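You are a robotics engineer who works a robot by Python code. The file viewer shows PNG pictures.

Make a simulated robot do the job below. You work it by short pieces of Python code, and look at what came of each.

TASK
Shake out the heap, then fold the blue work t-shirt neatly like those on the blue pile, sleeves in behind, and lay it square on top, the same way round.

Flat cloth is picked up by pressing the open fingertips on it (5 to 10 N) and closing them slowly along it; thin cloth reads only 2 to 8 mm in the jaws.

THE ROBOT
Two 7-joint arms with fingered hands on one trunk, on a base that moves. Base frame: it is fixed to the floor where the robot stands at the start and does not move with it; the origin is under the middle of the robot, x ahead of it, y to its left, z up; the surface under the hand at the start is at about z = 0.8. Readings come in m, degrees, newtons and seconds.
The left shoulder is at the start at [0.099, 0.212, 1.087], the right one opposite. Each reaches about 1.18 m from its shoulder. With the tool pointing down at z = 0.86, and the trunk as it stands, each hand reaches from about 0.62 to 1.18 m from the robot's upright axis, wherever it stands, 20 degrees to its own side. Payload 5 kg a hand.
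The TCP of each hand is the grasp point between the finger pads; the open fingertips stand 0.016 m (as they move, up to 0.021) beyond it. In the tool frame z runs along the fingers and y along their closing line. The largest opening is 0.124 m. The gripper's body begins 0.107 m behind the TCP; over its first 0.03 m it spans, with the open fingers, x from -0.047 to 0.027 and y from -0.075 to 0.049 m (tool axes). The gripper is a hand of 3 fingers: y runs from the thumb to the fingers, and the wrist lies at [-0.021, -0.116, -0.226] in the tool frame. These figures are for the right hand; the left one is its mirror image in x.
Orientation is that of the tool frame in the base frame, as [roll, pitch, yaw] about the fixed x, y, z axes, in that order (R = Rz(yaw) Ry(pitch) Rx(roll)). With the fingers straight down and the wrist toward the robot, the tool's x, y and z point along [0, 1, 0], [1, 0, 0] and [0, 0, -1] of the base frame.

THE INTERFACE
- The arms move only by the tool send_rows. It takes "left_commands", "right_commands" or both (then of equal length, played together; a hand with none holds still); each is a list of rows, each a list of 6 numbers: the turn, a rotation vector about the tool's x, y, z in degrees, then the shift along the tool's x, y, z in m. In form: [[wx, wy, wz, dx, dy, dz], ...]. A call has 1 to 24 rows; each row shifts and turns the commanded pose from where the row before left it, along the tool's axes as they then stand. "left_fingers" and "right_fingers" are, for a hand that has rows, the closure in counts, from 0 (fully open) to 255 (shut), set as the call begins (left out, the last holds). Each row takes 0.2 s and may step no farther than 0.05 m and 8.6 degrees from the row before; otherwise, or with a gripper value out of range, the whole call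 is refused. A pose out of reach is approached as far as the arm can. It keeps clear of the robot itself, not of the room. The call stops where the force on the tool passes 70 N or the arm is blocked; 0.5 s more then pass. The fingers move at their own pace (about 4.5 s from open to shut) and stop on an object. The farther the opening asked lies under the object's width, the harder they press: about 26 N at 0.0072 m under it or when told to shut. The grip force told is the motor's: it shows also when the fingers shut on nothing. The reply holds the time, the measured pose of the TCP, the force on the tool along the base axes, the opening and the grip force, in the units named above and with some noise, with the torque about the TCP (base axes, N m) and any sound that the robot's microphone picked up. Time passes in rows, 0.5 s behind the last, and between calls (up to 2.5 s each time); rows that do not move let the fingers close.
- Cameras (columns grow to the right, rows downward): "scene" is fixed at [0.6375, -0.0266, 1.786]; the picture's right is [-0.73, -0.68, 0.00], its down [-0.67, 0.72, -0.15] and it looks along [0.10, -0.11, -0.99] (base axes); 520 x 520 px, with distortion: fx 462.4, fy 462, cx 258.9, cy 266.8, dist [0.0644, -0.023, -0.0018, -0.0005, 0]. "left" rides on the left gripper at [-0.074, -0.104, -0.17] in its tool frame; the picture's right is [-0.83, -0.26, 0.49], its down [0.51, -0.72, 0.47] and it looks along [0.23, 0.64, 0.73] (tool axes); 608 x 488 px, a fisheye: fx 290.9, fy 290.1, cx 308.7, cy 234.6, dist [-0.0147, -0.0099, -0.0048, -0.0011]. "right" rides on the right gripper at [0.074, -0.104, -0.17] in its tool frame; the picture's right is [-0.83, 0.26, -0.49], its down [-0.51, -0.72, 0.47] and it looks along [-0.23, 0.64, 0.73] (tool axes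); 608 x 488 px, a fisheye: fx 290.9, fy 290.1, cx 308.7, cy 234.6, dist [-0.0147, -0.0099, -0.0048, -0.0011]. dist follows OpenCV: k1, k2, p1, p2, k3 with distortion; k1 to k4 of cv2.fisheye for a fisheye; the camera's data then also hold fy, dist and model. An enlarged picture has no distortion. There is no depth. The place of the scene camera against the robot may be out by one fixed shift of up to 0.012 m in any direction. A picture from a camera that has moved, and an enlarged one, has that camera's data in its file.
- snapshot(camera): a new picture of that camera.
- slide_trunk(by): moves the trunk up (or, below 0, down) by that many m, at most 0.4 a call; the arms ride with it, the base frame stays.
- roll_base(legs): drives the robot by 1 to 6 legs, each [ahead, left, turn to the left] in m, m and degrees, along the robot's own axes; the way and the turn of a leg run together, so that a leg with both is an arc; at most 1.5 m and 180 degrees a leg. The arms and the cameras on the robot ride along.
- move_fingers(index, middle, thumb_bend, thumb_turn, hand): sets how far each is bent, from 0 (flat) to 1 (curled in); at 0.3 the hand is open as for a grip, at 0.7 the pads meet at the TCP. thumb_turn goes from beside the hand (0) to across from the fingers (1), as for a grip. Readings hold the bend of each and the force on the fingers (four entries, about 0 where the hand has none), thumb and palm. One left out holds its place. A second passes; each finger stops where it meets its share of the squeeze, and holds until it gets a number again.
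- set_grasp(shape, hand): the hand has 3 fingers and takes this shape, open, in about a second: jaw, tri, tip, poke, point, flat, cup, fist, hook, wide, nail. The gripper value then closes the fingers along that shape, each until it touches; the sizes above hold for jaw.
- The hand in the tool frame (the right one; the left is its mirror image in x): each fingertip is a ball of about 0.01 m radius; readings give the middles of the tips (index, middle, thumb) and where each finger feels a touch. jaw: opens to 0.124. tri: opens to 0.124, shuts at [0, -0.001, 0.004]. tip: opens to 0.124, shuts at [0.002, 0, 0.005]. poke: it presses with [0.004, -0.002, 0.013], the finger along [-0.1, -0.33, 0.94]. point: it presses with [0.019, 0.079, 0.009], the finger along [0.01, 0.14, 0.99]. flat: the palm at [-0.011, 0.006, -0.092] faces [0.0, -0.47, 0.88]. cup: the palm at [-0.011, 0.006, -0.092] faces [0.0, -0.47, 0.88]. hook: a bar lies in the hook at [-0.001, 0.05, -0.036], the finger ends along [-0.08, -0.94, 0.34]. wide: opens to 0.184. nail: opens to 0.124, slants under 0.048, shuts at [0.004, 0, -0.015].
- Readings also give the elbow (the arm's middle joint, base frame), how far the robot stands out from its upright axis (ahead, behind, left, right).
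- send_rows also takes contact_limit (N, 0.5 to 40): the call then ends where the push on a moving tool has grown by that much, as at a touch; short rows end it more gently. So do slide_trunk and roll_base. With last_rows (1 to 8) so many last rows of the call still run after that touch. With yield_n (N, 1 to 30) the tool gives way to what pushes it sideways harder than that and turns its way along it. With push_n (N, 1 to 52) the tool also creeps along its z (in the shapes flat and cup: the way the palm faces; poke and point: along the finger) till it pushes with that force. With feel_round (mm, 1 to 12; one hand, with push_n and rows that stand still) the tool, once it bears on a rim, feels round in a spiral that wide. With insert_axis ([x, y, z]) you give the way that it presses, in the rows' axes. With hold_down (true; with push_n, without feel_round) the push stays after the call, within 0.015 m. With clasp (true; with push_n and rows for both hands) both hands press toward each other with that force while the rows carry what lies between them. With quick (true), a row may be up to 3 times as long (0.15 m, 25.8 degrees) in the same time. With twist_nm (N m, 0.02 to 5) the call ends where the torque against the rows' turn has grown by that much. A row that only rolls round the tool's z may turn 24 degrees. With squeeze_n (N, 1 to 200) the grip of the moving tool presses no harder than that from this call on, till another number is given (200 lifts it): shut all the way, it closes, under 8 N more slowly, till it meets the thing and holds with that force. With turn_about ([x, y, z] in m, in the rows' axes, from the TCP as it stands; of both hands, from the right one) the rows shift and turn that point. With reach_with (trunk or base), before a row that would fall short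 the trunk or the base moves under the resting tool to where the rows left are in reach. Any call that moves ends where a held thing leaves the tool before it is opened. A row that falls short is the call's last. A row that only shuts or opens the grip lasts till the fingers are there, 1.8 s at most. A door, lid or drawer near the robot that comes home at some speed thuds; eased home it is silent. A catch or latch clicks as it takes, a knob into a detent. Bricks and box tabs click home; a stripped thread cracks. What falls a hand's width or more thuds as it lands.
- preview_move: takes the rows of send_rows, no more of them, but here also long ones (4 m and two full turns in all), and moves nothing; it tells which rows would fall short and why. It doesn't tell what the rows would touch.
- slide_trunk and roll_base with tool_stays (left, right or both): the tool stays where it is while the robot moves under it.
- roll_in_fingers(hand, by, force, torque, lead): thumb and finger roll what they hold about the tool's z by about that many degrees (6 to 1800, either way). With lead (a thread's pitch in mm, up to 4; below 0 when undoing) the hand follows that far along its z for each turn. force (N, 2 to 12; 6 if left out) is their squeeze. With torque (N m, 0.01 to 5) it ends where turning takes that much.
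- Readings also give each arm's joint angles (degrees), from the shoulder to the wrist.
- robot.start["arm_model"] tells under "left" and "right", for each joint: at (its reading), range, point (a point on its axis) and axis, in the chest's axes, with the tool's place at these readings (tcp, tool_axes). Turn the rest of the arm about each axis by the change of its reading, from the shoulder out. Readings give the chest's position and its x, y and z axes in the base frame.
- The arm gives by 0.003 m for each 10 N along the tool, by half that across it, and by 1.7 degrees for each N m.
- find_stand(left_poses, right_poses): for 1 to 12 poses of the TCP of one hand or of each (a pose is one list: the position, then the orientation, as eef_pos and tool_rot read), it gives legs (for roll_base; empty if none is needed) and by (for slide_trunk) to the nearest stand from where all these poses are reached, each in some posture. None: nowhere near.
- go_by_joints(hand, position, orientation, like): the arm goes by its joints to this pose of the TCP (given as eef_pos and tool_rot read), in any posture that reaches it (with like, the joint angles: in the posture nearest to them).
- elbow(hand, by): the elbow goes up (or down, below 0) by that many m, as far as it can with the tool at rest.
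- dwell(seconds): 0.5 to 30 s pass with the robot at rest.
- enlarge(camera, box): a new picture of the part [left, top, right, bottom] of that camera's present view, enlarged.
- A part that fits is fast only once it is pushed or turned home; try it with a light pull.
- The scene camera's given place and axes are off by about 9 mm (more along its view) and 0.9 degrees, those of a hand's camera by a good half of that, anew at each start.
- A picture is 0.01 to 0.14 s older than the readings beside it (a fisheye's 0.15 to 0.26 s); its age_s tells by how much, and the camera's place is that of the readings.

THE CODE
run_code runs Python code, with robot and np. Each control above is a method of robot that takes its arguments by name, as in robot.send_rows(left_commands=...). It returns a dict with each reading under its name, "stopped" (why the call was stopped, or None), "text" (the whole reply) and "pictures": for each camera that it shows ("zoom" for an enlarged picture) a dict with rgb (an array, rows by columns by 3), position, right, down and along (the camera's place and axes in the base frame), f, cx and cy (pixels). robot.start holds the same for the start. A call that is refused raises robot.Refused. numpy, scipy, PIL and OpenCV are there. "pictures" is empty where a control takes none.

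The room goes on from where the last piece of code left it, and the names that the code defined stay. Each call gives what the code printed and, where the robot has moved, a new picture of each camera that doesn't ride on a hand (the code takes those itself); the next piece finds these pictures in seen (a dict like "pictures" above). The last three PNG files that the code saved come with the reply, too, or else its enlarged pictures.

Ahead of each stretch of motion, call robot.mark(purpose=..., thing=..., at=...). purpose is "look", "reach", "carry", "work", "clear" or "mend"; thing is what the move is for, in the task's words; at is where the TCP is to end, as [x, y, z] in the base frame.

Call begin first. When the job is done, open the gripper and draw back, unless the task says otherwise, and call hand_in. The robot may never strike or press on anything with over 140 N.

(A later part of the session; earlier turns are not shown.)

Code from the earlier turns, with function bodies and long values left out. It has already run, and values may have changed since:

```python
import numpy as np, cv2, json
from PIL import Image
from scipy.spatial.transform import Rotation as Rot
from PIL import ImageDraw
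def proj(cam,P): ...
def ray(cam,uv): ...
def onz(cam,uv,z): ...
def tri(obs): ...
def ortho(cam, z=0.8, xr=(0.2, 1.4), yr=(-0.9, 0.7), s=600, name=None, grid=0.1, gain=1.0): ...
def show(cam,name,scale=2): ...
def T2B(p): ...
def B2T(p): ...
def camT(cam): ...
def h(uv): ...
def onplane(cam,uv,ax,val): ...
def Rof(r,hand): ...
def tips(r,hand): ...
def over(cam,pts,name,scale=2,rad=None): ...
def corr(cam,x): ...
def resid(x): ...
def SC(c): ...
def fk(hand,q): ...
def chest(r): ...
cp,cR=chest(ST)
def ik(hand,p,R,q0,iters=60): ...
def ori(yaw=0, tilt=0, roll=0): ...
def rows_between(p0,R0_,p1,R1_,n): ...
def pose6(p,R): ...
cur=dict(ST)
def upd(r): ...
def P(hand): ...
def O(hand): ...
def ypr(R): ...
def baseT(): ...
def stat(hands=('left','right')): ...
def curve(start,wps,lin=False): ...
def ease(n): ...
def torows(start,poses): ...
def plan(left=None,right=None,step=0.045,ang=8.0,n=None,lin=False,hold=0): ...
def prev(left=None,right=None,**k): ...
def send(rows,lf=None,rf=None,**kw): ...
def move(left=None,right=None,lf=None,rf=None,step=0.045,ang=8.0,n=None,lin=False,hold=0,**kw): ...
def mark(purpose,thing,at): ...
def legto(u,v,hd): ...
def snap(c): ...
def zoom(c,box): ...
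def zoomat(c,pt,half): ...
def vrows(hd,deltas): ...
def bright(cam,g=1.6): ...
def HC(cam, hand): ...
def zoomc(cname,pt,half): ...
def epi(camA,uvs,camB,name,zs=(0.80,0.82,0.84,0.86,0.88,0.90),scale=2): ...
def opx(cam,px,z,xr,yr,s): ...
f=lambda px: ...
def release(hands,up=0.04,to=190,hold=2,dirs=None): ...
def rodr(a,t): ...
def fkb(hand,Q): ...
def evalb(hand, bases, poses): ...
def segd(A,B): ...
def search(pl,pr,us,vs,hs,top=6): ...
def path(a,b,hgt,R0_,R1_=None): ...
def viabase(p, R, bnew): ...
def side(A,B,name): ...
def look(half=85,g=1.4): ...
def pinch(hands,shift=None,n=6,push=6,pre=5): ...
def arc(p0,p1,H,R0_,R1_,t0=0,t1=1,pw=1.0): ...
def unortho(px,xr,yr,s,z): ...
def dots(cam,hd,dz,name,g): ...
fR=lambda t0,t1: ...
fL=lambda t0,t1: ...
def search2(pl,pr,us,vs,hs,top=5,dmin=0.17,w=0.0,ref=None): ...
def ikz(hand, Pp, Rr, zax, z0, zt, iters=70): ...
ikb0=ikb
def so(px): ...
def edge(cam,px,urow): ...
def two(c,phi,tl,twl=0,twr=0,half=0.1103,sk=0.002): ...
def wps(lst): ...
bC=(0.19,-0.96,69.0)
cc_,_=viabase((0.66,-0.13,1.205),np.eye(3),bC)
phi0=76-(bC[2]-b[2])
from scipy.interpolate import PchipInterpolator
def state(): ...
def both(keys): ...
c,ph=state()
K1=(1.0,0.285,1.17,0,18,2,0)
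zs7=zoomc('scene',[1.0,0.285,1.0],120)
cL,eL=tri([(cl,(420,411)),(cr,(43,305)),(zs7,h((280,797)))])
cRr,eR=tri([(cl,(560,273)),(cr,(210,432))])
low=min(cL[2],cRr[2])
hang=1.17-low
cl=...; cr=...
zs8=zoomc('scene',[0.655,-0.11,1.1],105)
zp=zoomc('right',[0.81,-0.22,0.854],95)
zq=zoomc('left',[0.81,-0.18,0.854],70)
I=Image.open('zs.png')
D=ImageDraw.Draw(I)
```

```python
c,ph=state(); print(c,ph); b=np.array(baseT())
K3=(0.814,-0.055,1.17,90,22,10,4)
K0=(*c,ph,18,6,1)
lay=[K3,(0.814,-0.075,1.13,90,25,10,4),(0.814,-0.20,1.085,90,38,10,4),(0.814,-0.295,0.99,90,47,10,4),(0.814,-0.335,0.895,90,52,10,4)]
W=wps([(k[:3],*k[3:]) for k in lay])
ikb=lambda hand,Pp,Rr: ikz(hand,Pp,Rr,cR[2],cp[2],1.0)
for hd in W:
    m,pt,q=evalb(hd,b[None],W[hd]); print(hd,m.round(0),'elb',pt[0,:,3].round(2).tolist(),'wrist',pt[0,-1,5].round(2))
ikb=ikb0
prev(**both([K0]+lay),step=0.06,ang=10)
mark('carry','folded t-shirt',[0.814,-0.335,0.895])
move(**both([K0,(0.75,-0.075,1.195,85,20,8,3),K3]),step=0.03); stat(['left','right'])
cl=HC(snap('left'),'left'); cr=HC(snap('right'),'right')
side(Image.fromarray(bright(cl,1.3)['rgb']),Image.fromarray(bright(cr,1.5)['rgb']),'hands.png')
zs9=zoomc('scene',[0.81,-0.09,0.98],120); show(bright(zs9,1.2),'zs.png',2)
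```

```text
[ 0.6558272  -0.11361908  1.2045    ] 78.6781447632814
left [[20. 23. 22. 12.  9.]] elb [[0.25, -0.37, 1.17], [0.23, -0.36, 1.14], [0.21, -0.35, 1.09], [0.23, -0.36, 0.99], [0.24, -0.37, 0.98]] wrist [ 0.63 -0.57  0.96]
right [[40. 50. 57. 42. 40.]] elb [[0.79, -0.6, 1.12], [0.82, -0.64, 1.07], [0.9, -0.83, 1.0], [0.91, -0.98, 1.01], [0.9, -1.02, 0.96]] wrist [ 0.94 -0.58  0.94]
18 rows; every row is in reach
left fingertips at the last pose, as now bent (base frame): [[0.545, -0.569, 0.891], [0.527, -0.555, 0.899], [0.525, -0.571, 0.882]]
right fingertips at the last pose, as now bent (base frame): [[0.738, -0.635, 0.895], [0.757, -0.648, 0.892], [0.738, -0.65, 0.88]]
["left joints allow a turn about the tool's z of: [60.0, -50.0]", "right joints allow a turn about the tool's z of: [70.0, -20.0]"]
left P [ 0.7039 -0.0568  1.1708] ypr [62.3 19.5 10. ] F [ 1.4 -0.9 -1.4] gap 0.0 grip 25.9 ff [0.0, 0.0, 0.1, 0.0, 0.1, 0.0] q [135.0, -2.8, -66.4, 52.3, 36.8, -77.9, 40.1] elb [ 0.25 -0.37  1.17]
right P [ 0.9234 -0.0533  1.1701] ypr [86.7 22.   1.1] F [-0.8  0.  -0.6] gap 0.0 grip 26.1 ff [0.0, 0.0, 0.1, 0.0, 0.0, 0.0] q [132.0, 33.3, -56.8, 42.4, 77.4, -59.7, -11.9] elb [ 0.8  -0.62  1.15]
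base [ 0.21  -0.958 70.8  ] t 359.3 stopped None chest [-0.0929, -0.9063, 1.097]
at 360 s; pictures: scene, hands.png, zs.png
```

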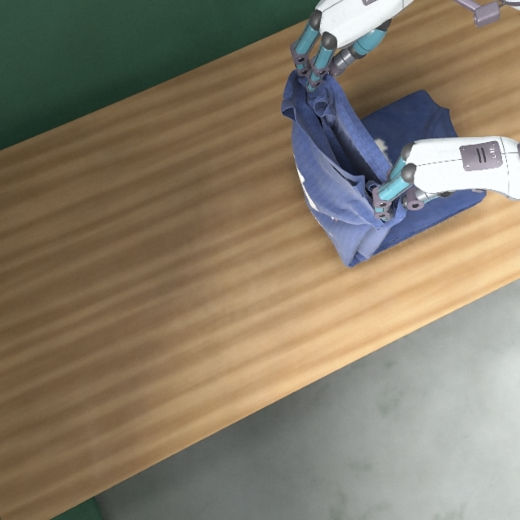

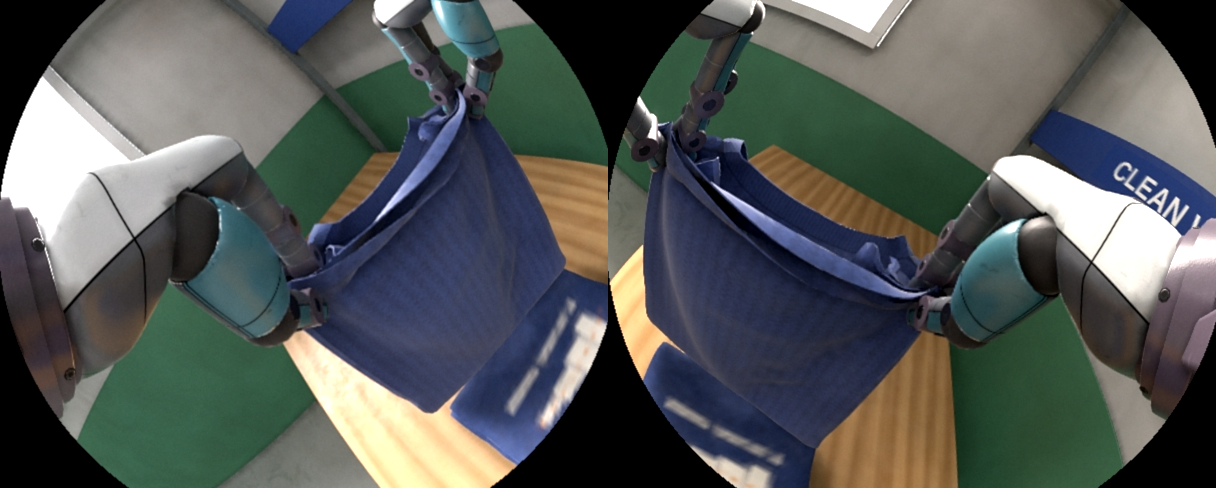

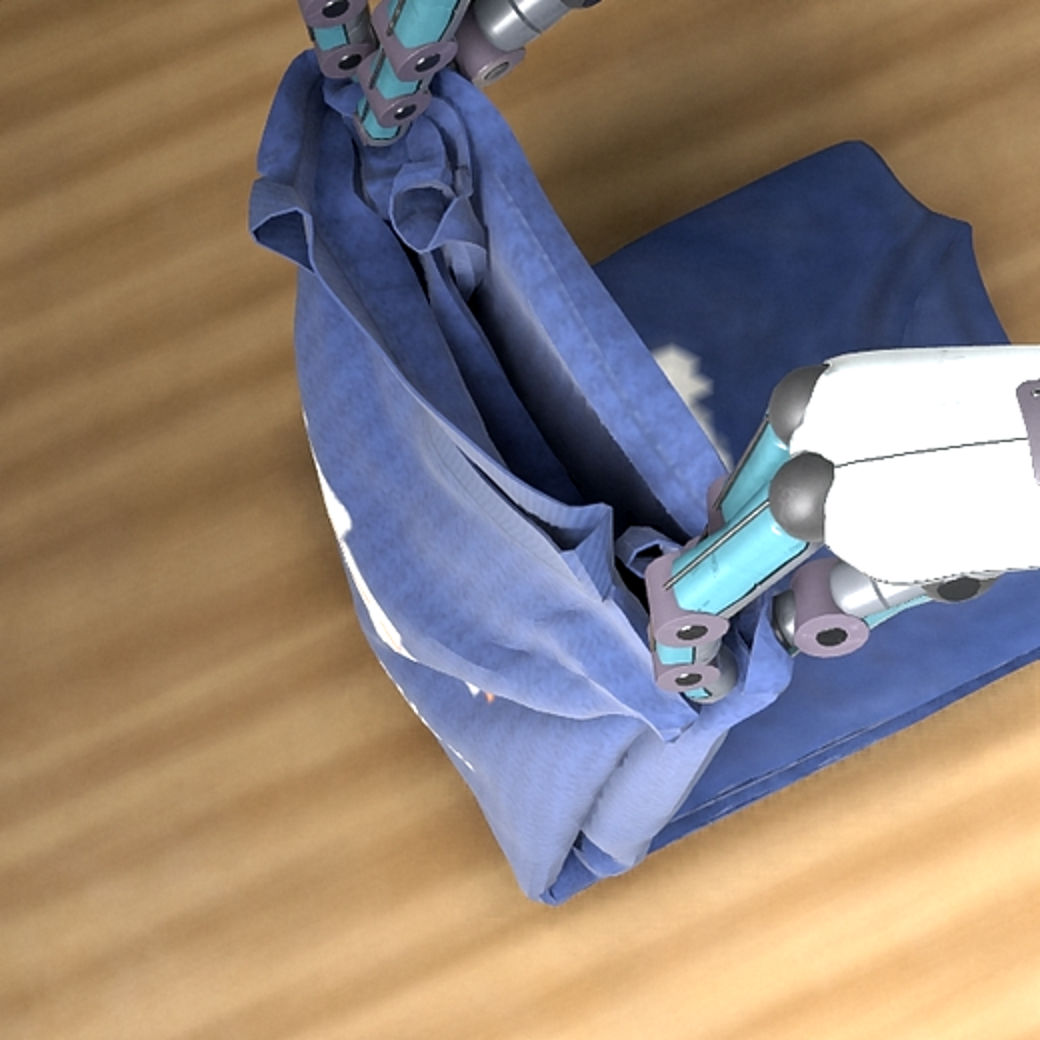

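```python
print('L corner',tri([(cl,(432,412)),(cr,(39,315)),(zs9,h((632,868)))]))
print('R corner',tri([(cl,(565,262)),(cr,(210,447))]))
for z in (0.88,0.89,0.90,0.91): print(z,onz(zs9,h((530,897)),z).round(3),onz(zs9,h((548,892)),z).round(3),onz(zs9,h((615,875)),z).round(3),onz(zs9,h((640,860)),z).round(3))
print('neck R',tri([(zs9,h((252,232))),(cl,(408,117)),(cr,(905-608,237))]),'neck L',tri([(zs9,h((610,505))),(cr,(742-608,140)),(cl,(322,224))]))
za=zoomc('left',[0.68,-0.07,0.88],45); zb=zoomc('right',[0.945,-0.07,0.88],45)
side(Image.fromarray(bright(za,1.2)['rgb']),Image.fromarray(bright(zb,1.5)['rgb']),'hands.png')
```

```text
L corner (array([ 0.66195797, -0.07817382,  0.92280398]), array([0.0082, 0.0069, 0.0021]))
R corner (array([ 0.93813988, -0.11870051,  0.89054555]), array([0.0059, 0.0059]))
0.88 [ 0.671 -0.042  0.88 ] [ 0.669 -0.05   0.88 ] [ 0.663 -0.082  0.88 ] [ 0.664 -0.096  0.88 ]
0.89 [ 0.67  -0.039  0.89 ] [ 0.669 -0.048  0.89 ] [ 0.662 -0.079  0.89 ] [ 0.664 -0.093  0.89 ]
0.9 [ 0.669 -0.037  0.9  ] [ 0.668 -0.045  0.9  ] [ 0.662 -0.076  0.9  ] [ 0.663 -0.09   0.9  ]
0.91 [ 0.669 -0.034  0.91 ] [ 0.667 -0.042  0.91 ] [ 0.661 -0.073  0.91 ] [ 0.662 -0.086  0.91 ]
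neck R (array([0.90090638, 0.00688664, 1.16315865]), array([0.0063, 0.0072, 0.0037])) neck L (array([ 0.75060249, -0.04203706,  1.19159539]), array([0.0012, 0.007 , 0.0066]))
at 360 s; pictures: hands.png
```

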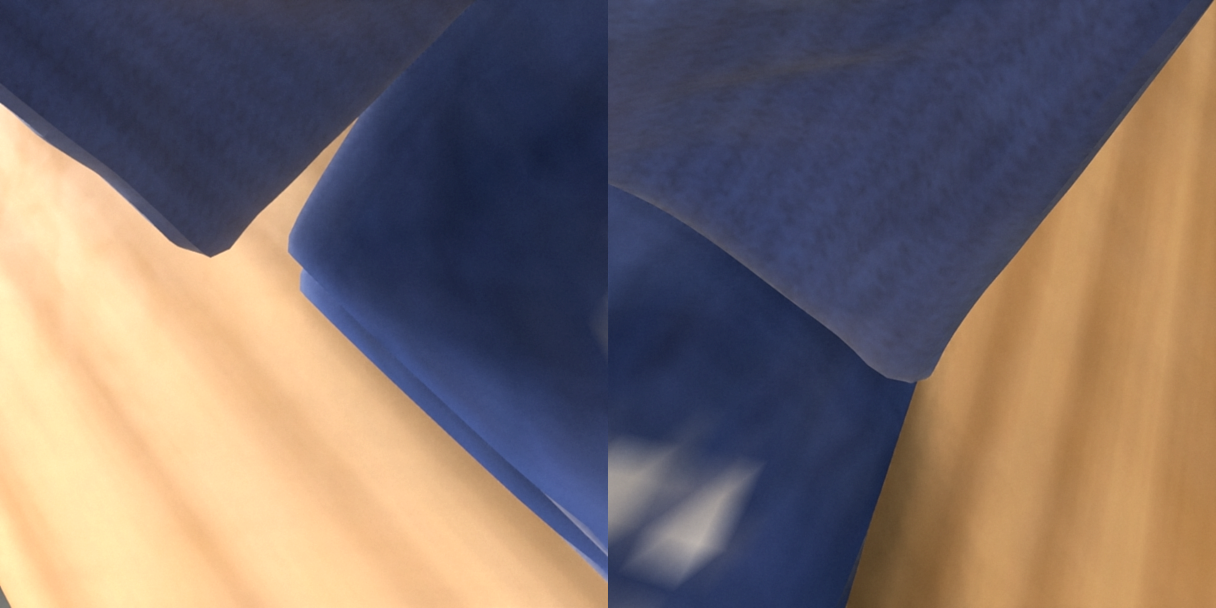

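```python
K4=(0.821,-0.035,1.15,95,24,12,5)
K5=(0.820,-0.048,1.124,94,26,12,5)
K6=(0.818,-0.145,1.108,92,33,11,4)
K7=(0.817,-0.243,1.050,90.5,41,10,4)
K8=(0.816,-0.303,0.965,90,46,10,4)
prev(**both([K3,K4,K5,K6,K7,K8]),step=0.04)
move(**both([K3,K4,K5]),step=0.012)
move(**both([K5,K6,K7,K8]),step=0.03); stat(['left','right'])
cl=HC(snap('left'),'left'); cr=HC(snap('right'),'right')
side(Image.fromarray(bright(cl,1.3)['rgb']),Image.fromarray(bright(cr,1.5)['rgb']),'hands.png')
zs10=zoomc('scene',[0.81,-0.22,0.88],125); show(bright(zs10,1.3),'zs.png',2)
def pileline(I,xr,yr,s):
    D=ImageDraw.Draw(I); pts=[(0.678,-0.063),(0.943,-0.066),(0.95,-0.38),(0.897,-0.392),(0.882,-0.408),(0.811,-0.395),(0.739,-0.411),(0.724,-0.398),(0.68,-0.385),(0.678,-0.063)]
    D.line([((yr[1]-v)*s,(xr[1]-u)*s) for u,v in pts],fill=(255,60,60),width=1); return I
pileline(ortho(bright(zs10,1.3),0.872,(0.62,1.0),(-0.46,0.0),2000,None,0.02),(0.62,1.0),(-0.46,0.0),2000).save('o.png')
```

```text
12 rows; every row is in reach
left fingertips at the last pose, as now bent (base frame): [[0.558, -0.54, 0.959], [0.54, -0.525, 0.966], [0.538, -0.542, 0.951]]
right fingertips at the last pose, as now bent (base frame): [[0.752, -0.606, 0.965], [0.771, -0.62, 0.961], [0.752, -0.623, 0.951]]
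["left joints allow a turn about the tool's z of: [70.0, -50.0]", "right joints allow a turn about the tool's z of: [80.0, -20.0]"]
["left joints allow a turn about the tool's z of: [230.0, -20.0]", "right joints allow a turn about the tool's z of: [0.0, 0.0]"]
left P [ 0.7048 -0.3052  0.9639] ypr [54.6 40.1 24.6] F [ 1.3 -1.  -0.9] gap 0.0 grip 26.1 ff [0.0, 0.0, 0.1, 0.1, 0.0, 0.1] q [129.8, 0.1, -98.0, 99.8, 14.1, -101.1, 81.9] elb [ 0.23 -0.36  1.12]
right P [ 0.9254 -0.3002  0.9644] ypr [85.7 46.   3. ] F [-0.8  0.   0.1] gap 0.0 grip 26.3 ff [0.1, 0.0, 0.1, 0.0, 0.0, 0.0] q [83.3, 78.0, -47.2, 102.0, 63.4, -9.9, 21.1] elb [ 0.91 -0.99  1.02]
base [ 0.21  -0.958 70.8  ] t 366.0 stopped None chest [-0.0938, -0.9072, 1.1021]
at 367 s; pictures: scene, hands.png, zs.png, o.png
```

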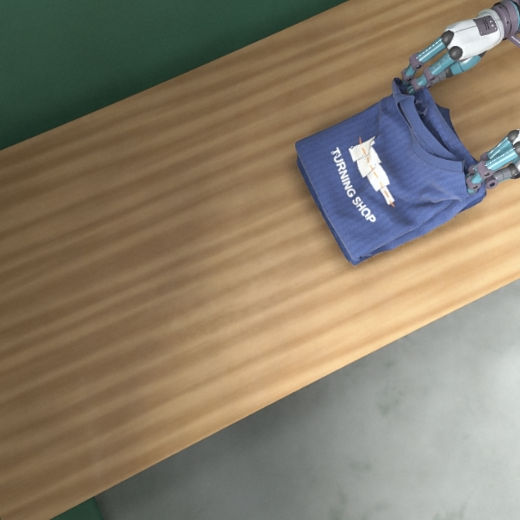

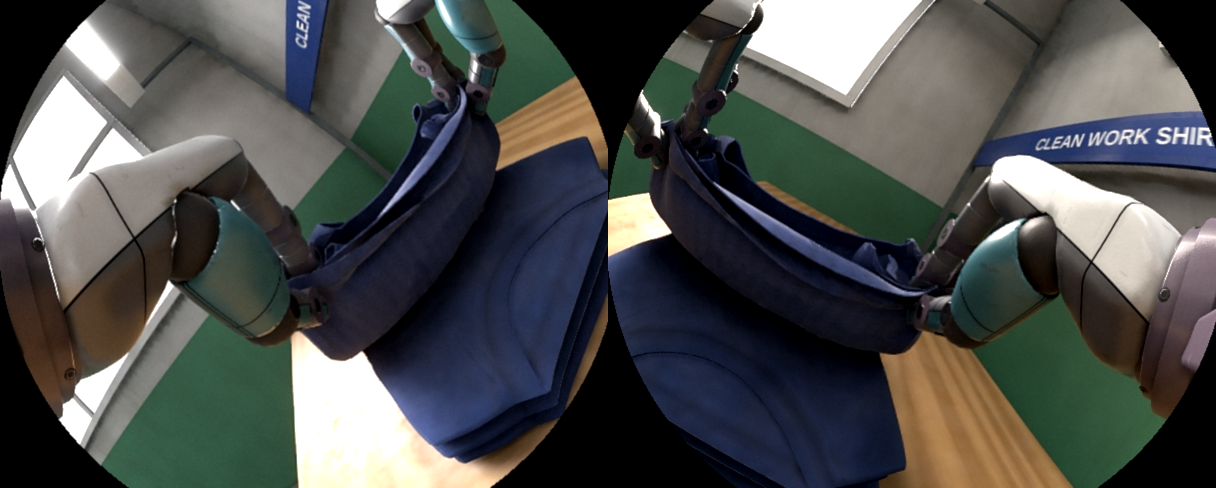

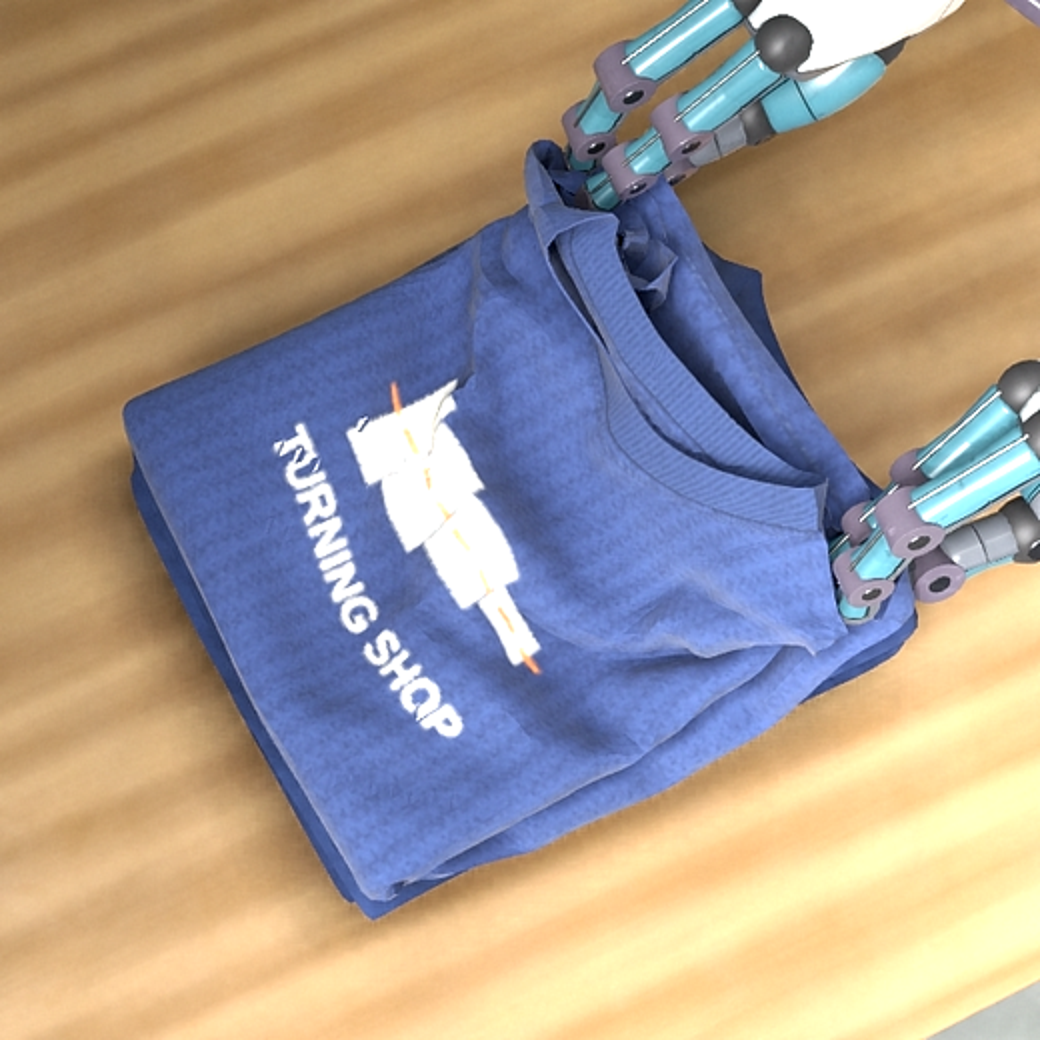

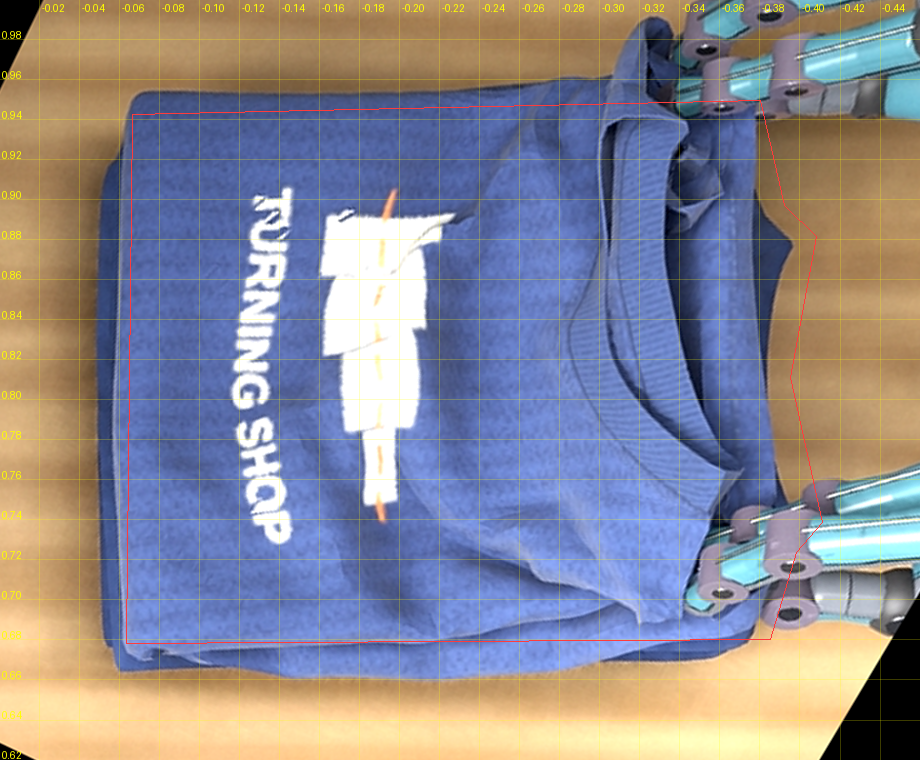

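```python
K9=(0.815,-0.319,0.925,90,42,9,3)
K10=(0.8145,-0.327,0.895,90,38,8,2)
prev(**both([K8,K9,K10]),step=0.02)
move(**both([K8,K9,K10]),step=0.018); stat(['left','right'])
cl=HC(snap('left'),'left'); cr=HC(snap('right'),'right')
side(Image.fromarray(bright(cl,1.5)['rgb']),Image.fromarray(bright(cr,1.7)['rgb']),'hands.png')
zs10=zoomc('scene',[0.81,-0.24,0.88],115); show(bright(zs10,1.3),'zs.png',2)
pileline(ortho(bright(zs10,1.3),0.875,(0.62,1.0),(-0.46,0.0),2000,None,0.02),(0.62,1.0),(-0.46,0.0),2000).save('o.png')
```

```text
5 rows; every row is in reach
left fingertips at the last pose, as now bent (base frame): [[0.549, -0.561, 0.891], [0.531, -0.546, 0.896], [0.529, -0.566, 0.883]]
right fingertips at the last pose, as now bent (base frame): [[0.742, -0.627, 0.893], [0.762, -0.64, 0.892], [0.742, -0.645, 0.882]]
["left joints allow a turn about the tool's z of: [240.0, -20.0]", "right joints allow a turn about the tool's z of: [0.0, 0.0]"]
left P [ 0.7042 -0.3289  0.8957] ypr [60.7 34.3 17.5] F [ 0.7 -1.3 -1.2] gap 0.0 grip 26.1 ff [0.1, 0.1, 0.1, 0.1, 0.0, 0.0] q [124.2, -0.6, -97.3, 99.6, 15.8, -102.2, 86.1] elb [ 0.24 -0.36  1.07]
right P [ 0.9248 -0.3247  0.8962] ypr [88.6 38.3  0.8] F [-1.1 -0.2  1.2] gap 0.0 grip 26.0 ff [0.0, 0.0, 0.0, 0.1, 0.0, 0.1] q [85.2, 80.1, -54.4, 102.1, 75.2, -11.4, 8.4] elb [ 0.91 -1.    1.03]
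base [ 0.21  -0.958 70.8  ] t 368.1 stopped None chest [-0.0936, -0.907, 1.0997]
at 370 s; pictures: scene, hands.png, zs.png, o.png
```

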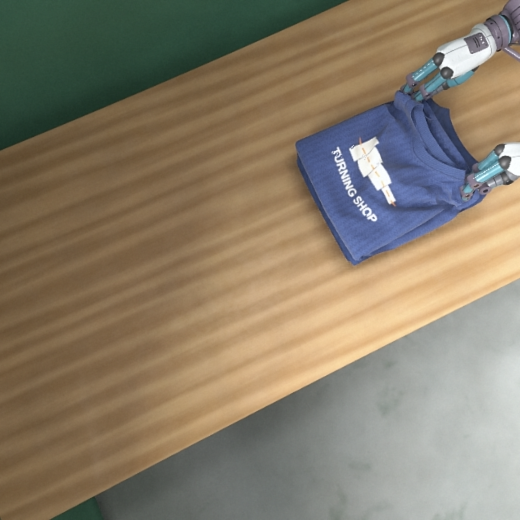

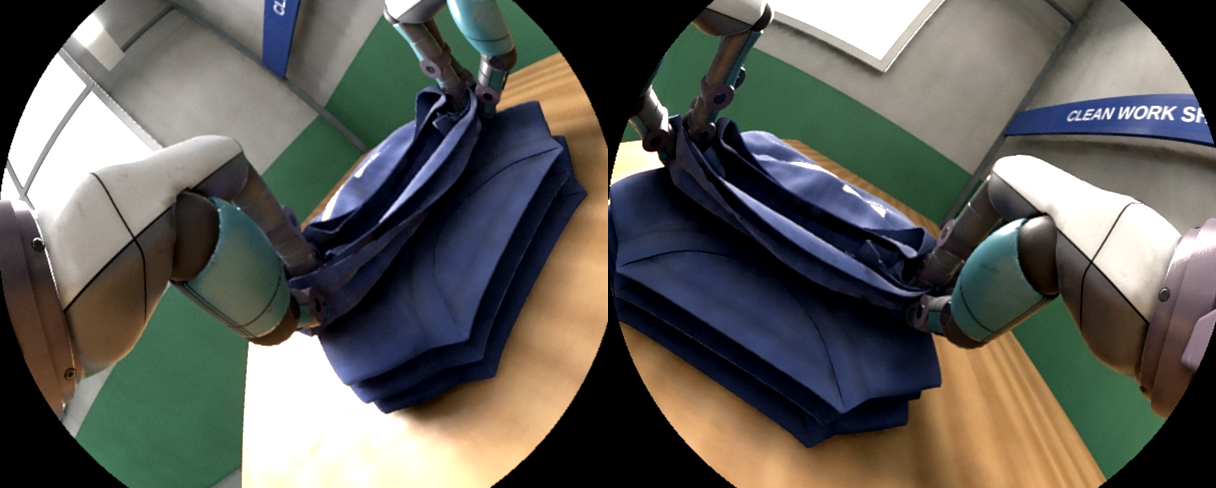

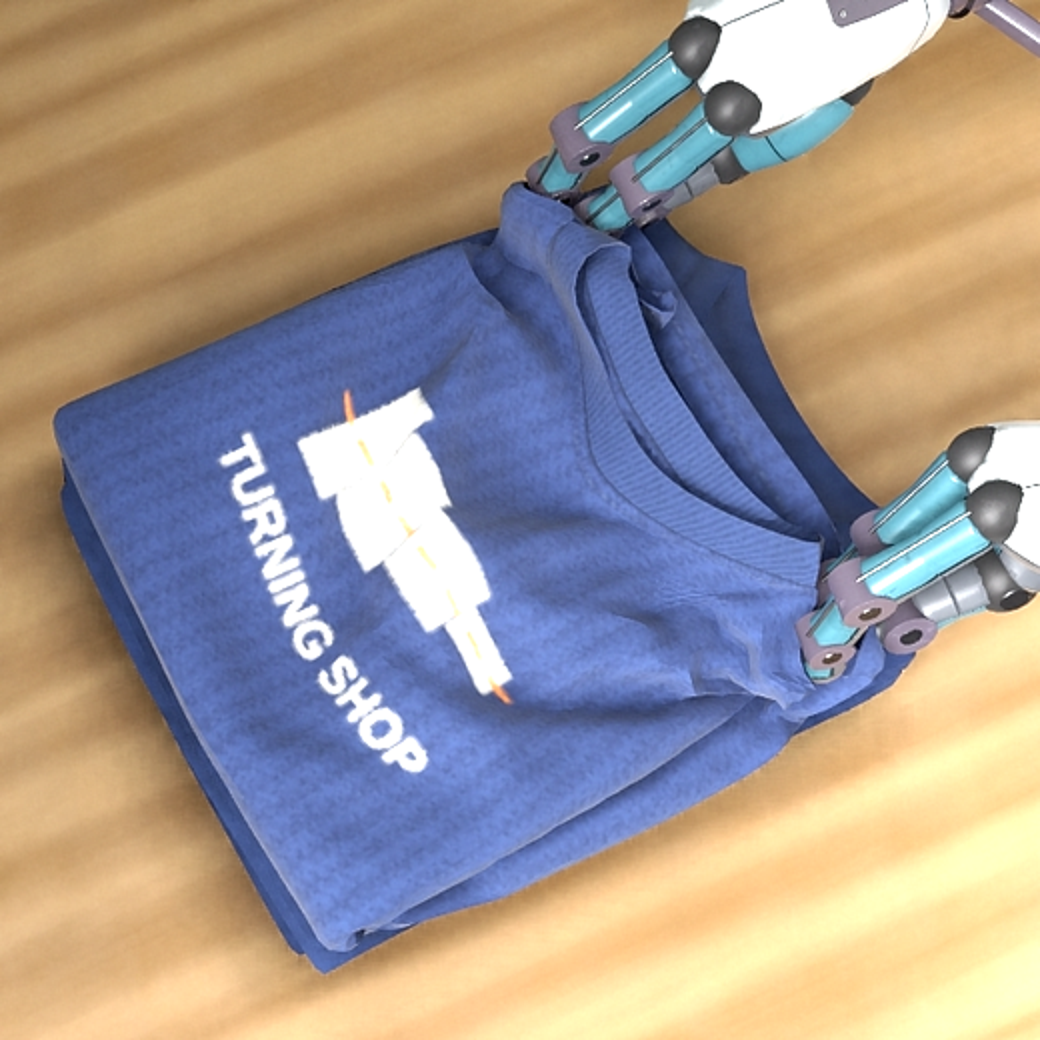

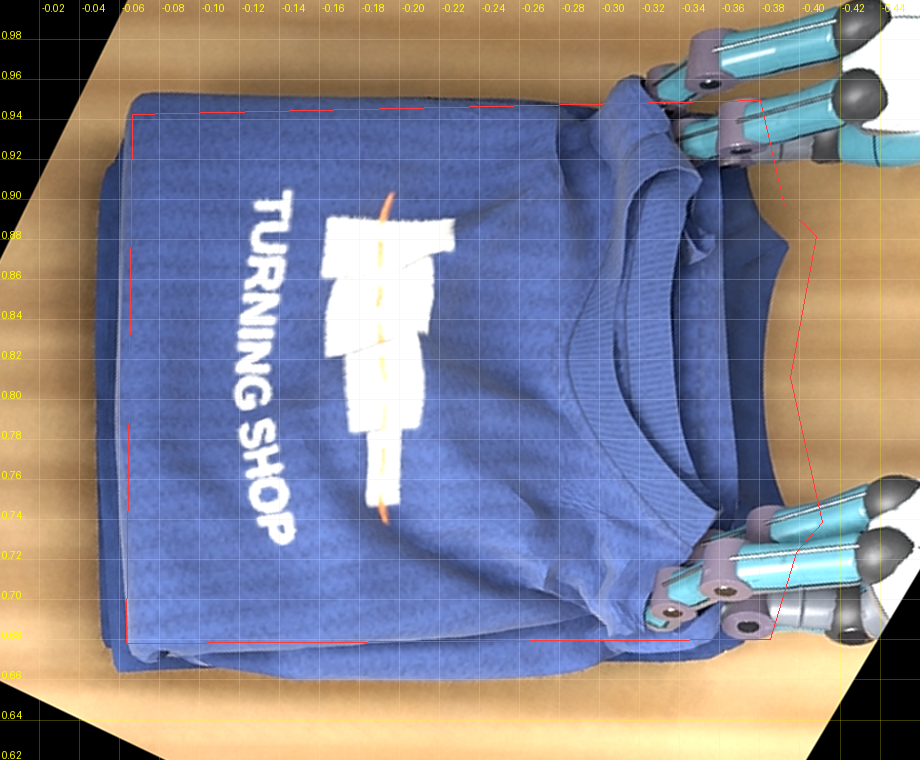

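```python
K11=(0.8145,-0.334,0.893,90,38,8,2)
move(**both([K10,K11]),step=0.01)
mark('clear','folded t-shirt',[0.8145,-0.44,0.93])
K12=(0.8145,-0.36,0.894,90,36,8,2); K13=(0.8145,-0.41,0.898,90,30,10,2); K14=(0.8145,-0.435,0.93,90,22,12,3)
B=both([K11,K12,K13,K14]); rows,_=plan(B['left'],B['right'],0.022,8.0)
rows={k:[[0.]*6]*4+v for k,v in rows.items()}
send(rows,lf=205,rf=205); stat(['left','right'])
cl=HC(snap('left'),'left'); cr=HC(snap('right'),'right')
side(Image.fromarray(bright(cl,1.5)['rgb']),Image.fromarray(bright(cr,1.7)['rgb']),'hands.png')
zs11=zoomc('scene',[0.81,-0.24,0.88],115); show(bright(zs11,1.3),'zs.png',2)
pileline(ortho(bright(zs11,1.3),0.875,(0.62,1.0),(-0.46,0.0),2000,None,0.02),(0.62,1.0),(-0.46,0.0),2000).save('o.png')
```

```text
["left joints allow a turn about the tool's z of: [240.0, -20.0]", "right joints allow a turn about the tool's z of: [0.0, 0.0]"]
["left joints allow a turn about the tool's z of: [230.0, -80.0]", "right joints allow a turn about the tool's z of: [160.0, -180.0]"]
left P [ 0.7041 -0.4368  0.9297] ypr [59.8 19.4 11.1] F [ 0.3 -0.7 -0.8] gap 0.0251 grip 0.0 ff [0.1, 0.0, 0.1, 0.0, 0.0, 0.0] q [127.0, -3.1, -89.2, 105.1, 35.1, -105.1, 87.0] elb [ 0.26 -0.37  1.1 ]
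right P [ 0.9245 -0.4327  0.93  ] ypr [88.1 21.8  0.3] F [-0.2  0.2 -0.1] gap 0.0248 grip 0.1 ff [0.0, 0.0, 0.1, 0.1, 0.0, 0.0] q [86.8, 91.1, -50.6, 110.1, 88.1, -31.2, 3.4] elb [ 0.9  -1.07  1.1 ]
base [ 0.21  -0.958 70.8  ] t 375.4 stopped None chest [-0.0935, -0.907, 1.1019]
at 375 s; pictures: scene, hands.png, zs.png, o.png
```

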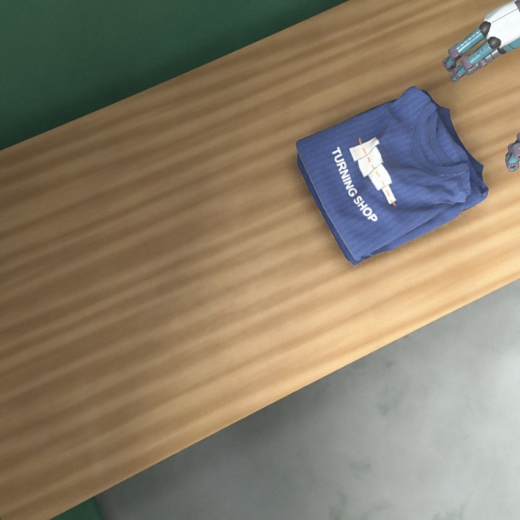

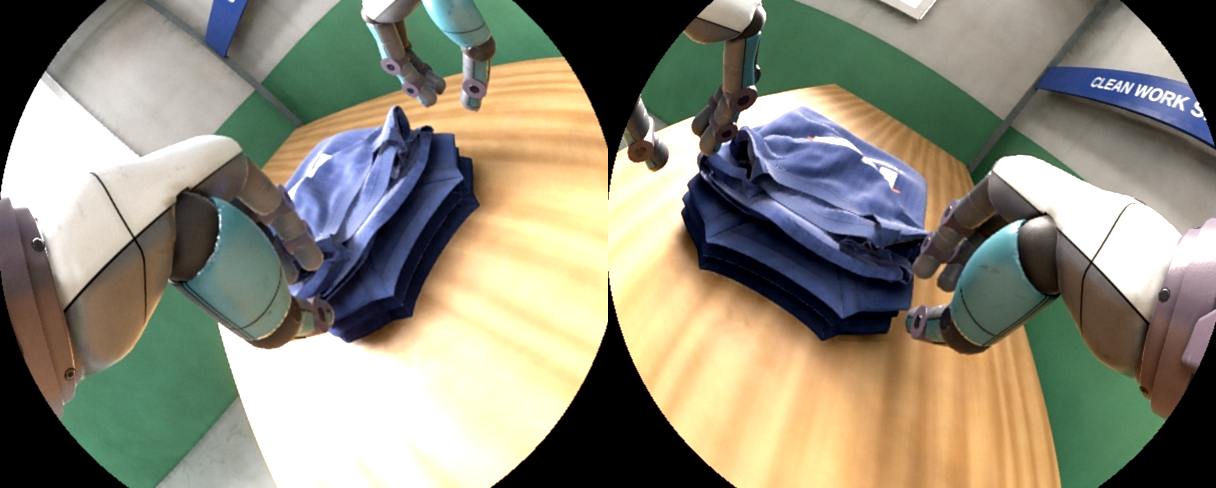

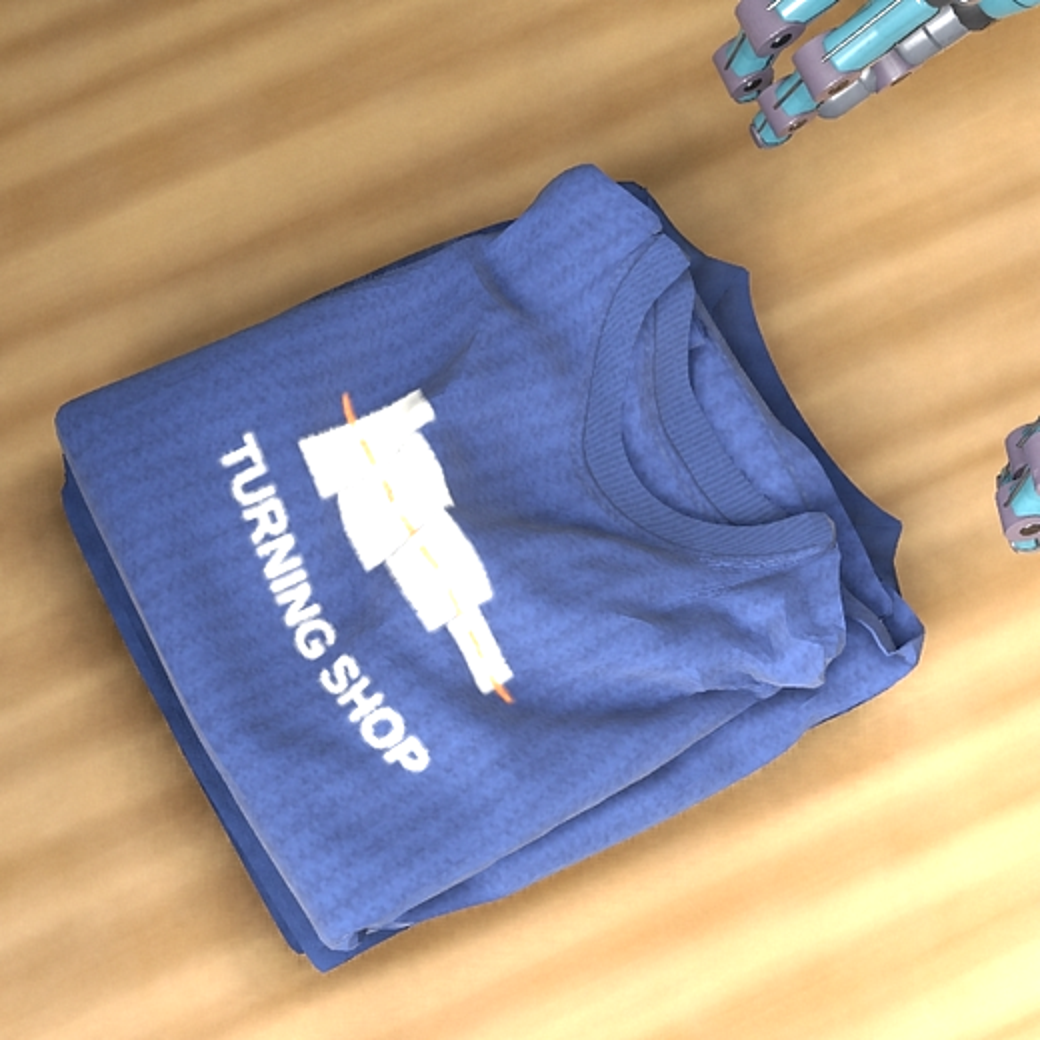

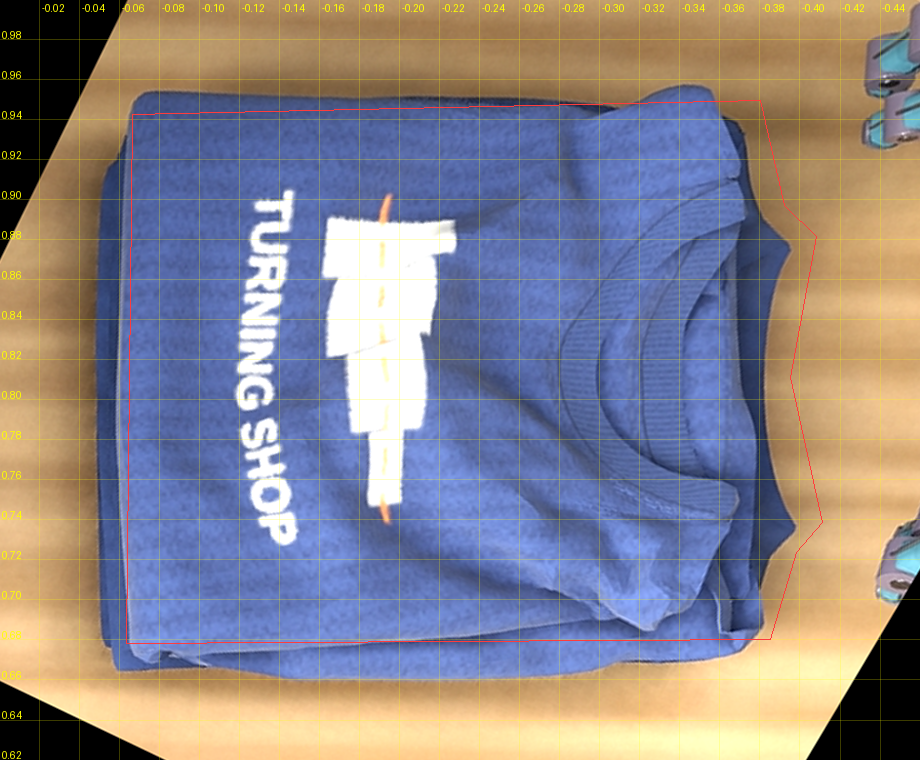

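```python
zA=zoomc('right',[0.71,-0.335,0.89],65); zB=zoomc('left',[0.915,-0.345,0.89],65)
zC=zoomc('right',[0.91,-0.345,0.89],75); zD=zoomc('left',[0.72,-0.335,0.89],75)
zE=zoomc('scene',[0.71,-0.335,0.89],32); zF=zoomc('scene',[0.915,-0.345,0.89],32)
side(Image.fromarray(bright(zA,1.9)['rgb']),Image.fromarray(bright(zD,1.5)['rgb']),'near.png')
side(Image.fromarray(bright(zB,1.5)['rgb']),Image.fromarray(bright(zC,1.9)['rgb']),'far.png')
side(Image.fromarray(bright(zE,1.3)['rgb']),Image.fromarray(bright(zF,1.4)['rgb']),'sc.png')
```

```text
at 375 s; pictures: near.png, far.png, sc.png
```

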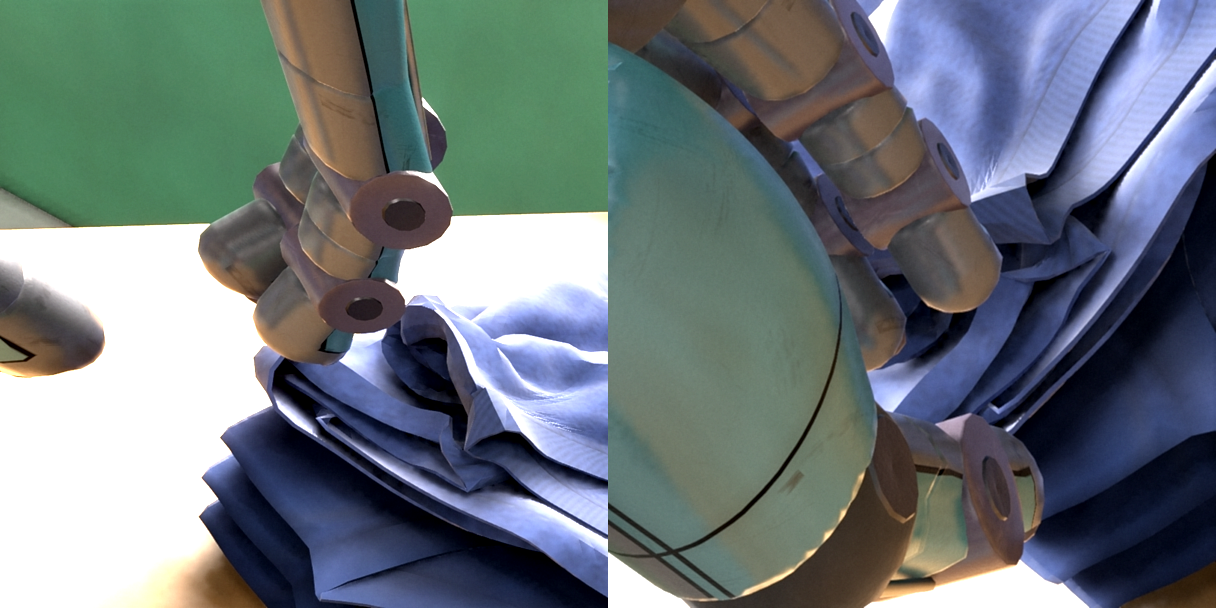

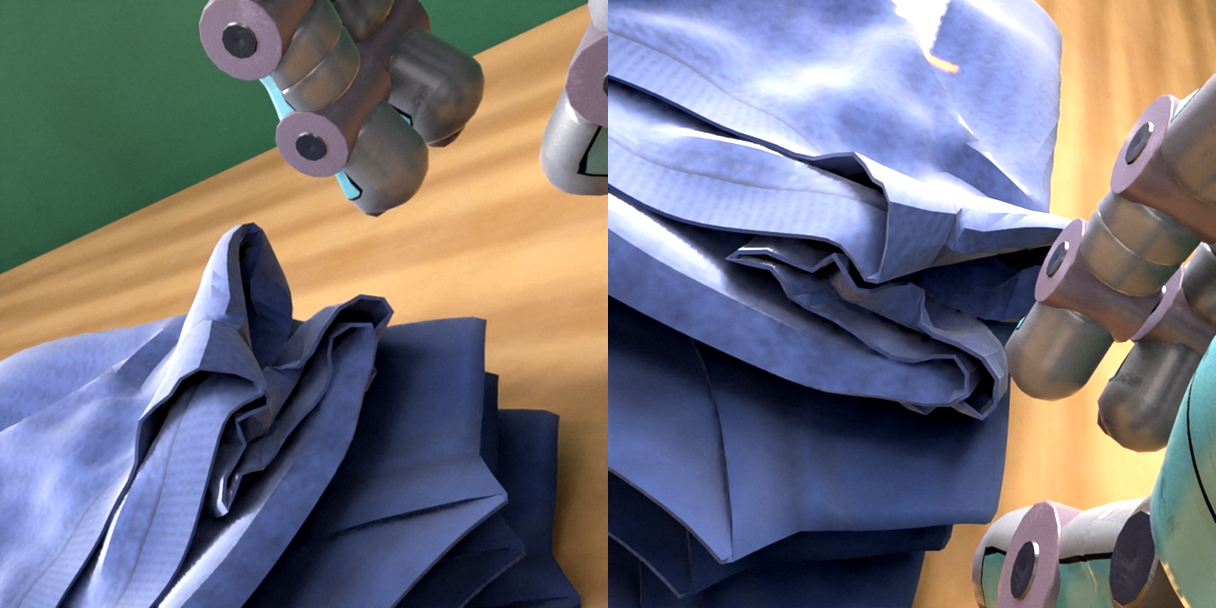

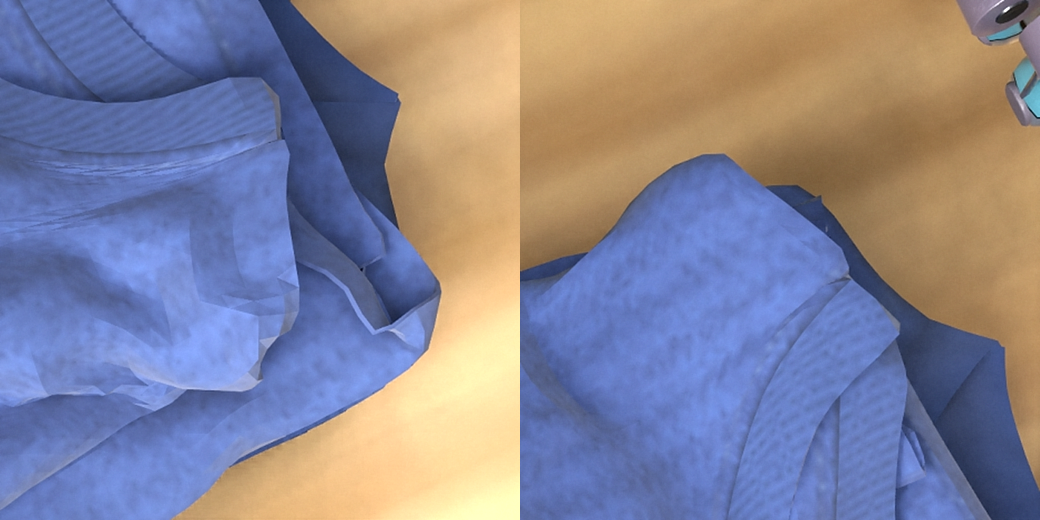

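```python
def T_(nm,obs): p,e=tri(obs); print(nm,p.round(3),e)
T_('far apex',[(zB,(248,224)),(zF,(202,155))])
T_('far seam',[(zB,(212,320)),(zF,(328,275)),(zC,(350,208))])
T_('far neck',[(zB,(262,385)),(zF,(378,328))]); T_('far neck b',[(zC,(280,200)),(zF,(378,328))]); T_('far neck c',[(zB,(180,378)),(zC,(250,153))])
T_('far hem corner',[(zB,(385,298)),(zF,(277,186)),(zC,(392,395))])
T_('far edge mid',[(zB,(240,290)),(zF,(300,232))])
T_('near apex',[(zA,(432,297)),(zE,(258,378))]); T_('near apex b',[(zA,(410,310)),(zE,(297,310))]); T_('near apex c',[(zA,(432,297)),(zE,(283,330))])
T_('near seam',[(zA,(485,388)),(zE,(283,140)),(zD,(417,187))])
T_('near neck',[(zA,(467,450)),(zE,(277,95))]); T_('near neck b',[(zA,(505,428)),(zE,(262,80)),(zD,(450,240))])
T_('near hem corner',[(zA,(262,350)),(zE,(427,348))])
T_('near flap',[(zA,(385,335)),(zE,(185,392))])
T_('pile neck',[(zA,(320,595)),(zE,(400,98))]); T_('pile neck far',[(zB,(507,497)),(zF,(480,345)),(zC,(122,560))])
show(bright(zoomc('right',[0.705,-0.33,0.895],32),1.7),'near.png',2)
show(bright(zoomc('left',[0.93,-0.335,0.895],32),1.5),'far.png',2)
```

```text
far apex [ 0.943 -0.334  0.914] [0.0033 0.0033]
far seam [ 0.9   -0.347  0.913] [0.0054 0.0025 0.0042]
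far neck [ 0.89  -0.365  0.891] [0.0034 0.0034]
far neck b [ 0.88  -0.351  0.911] [0.0001 0.0001]
far neck c [ 0.866 -0.374  0.926] [0.0052 0.0052]
far hem corner [ 0.937 -0.367  0.881] [0.0066 0.0016 0.0059]
far edge mid [ 0.915 -0.349  0.909] [0.003 0.003]
near apex [ 0.686 -0.306  0.909] [0.004 0.004]
near apex b [ 0.694 -0.326  0.909] [0.0004 0.0004]
near apex c [ 0.693 -0.316  0.914] [0.0028 0.0028]
near seam [ 0.744 -0.353  0.9  ] [0.01   0.0095 0.0153]
near neck [ 0.746 -0.362  0.888] [0.0011 0.0011]
near neck b [ 0.752 -0.359  0.89 ] [0.0112 0.0006 0.0113]
near hem corner [ 0.673 -0.364  0.885] [0. 0.]
near flap [ 0.684 -0.308  0.883] [0.0061 0.0061]
pile neck [ 0.739 -0.418  0.844] [0. 0.]
pile neck far [ 0.889 -0.418  0.841] [0.0059 0.0033 0.0041]
at 375 s; pictures: near.png, far.png
```

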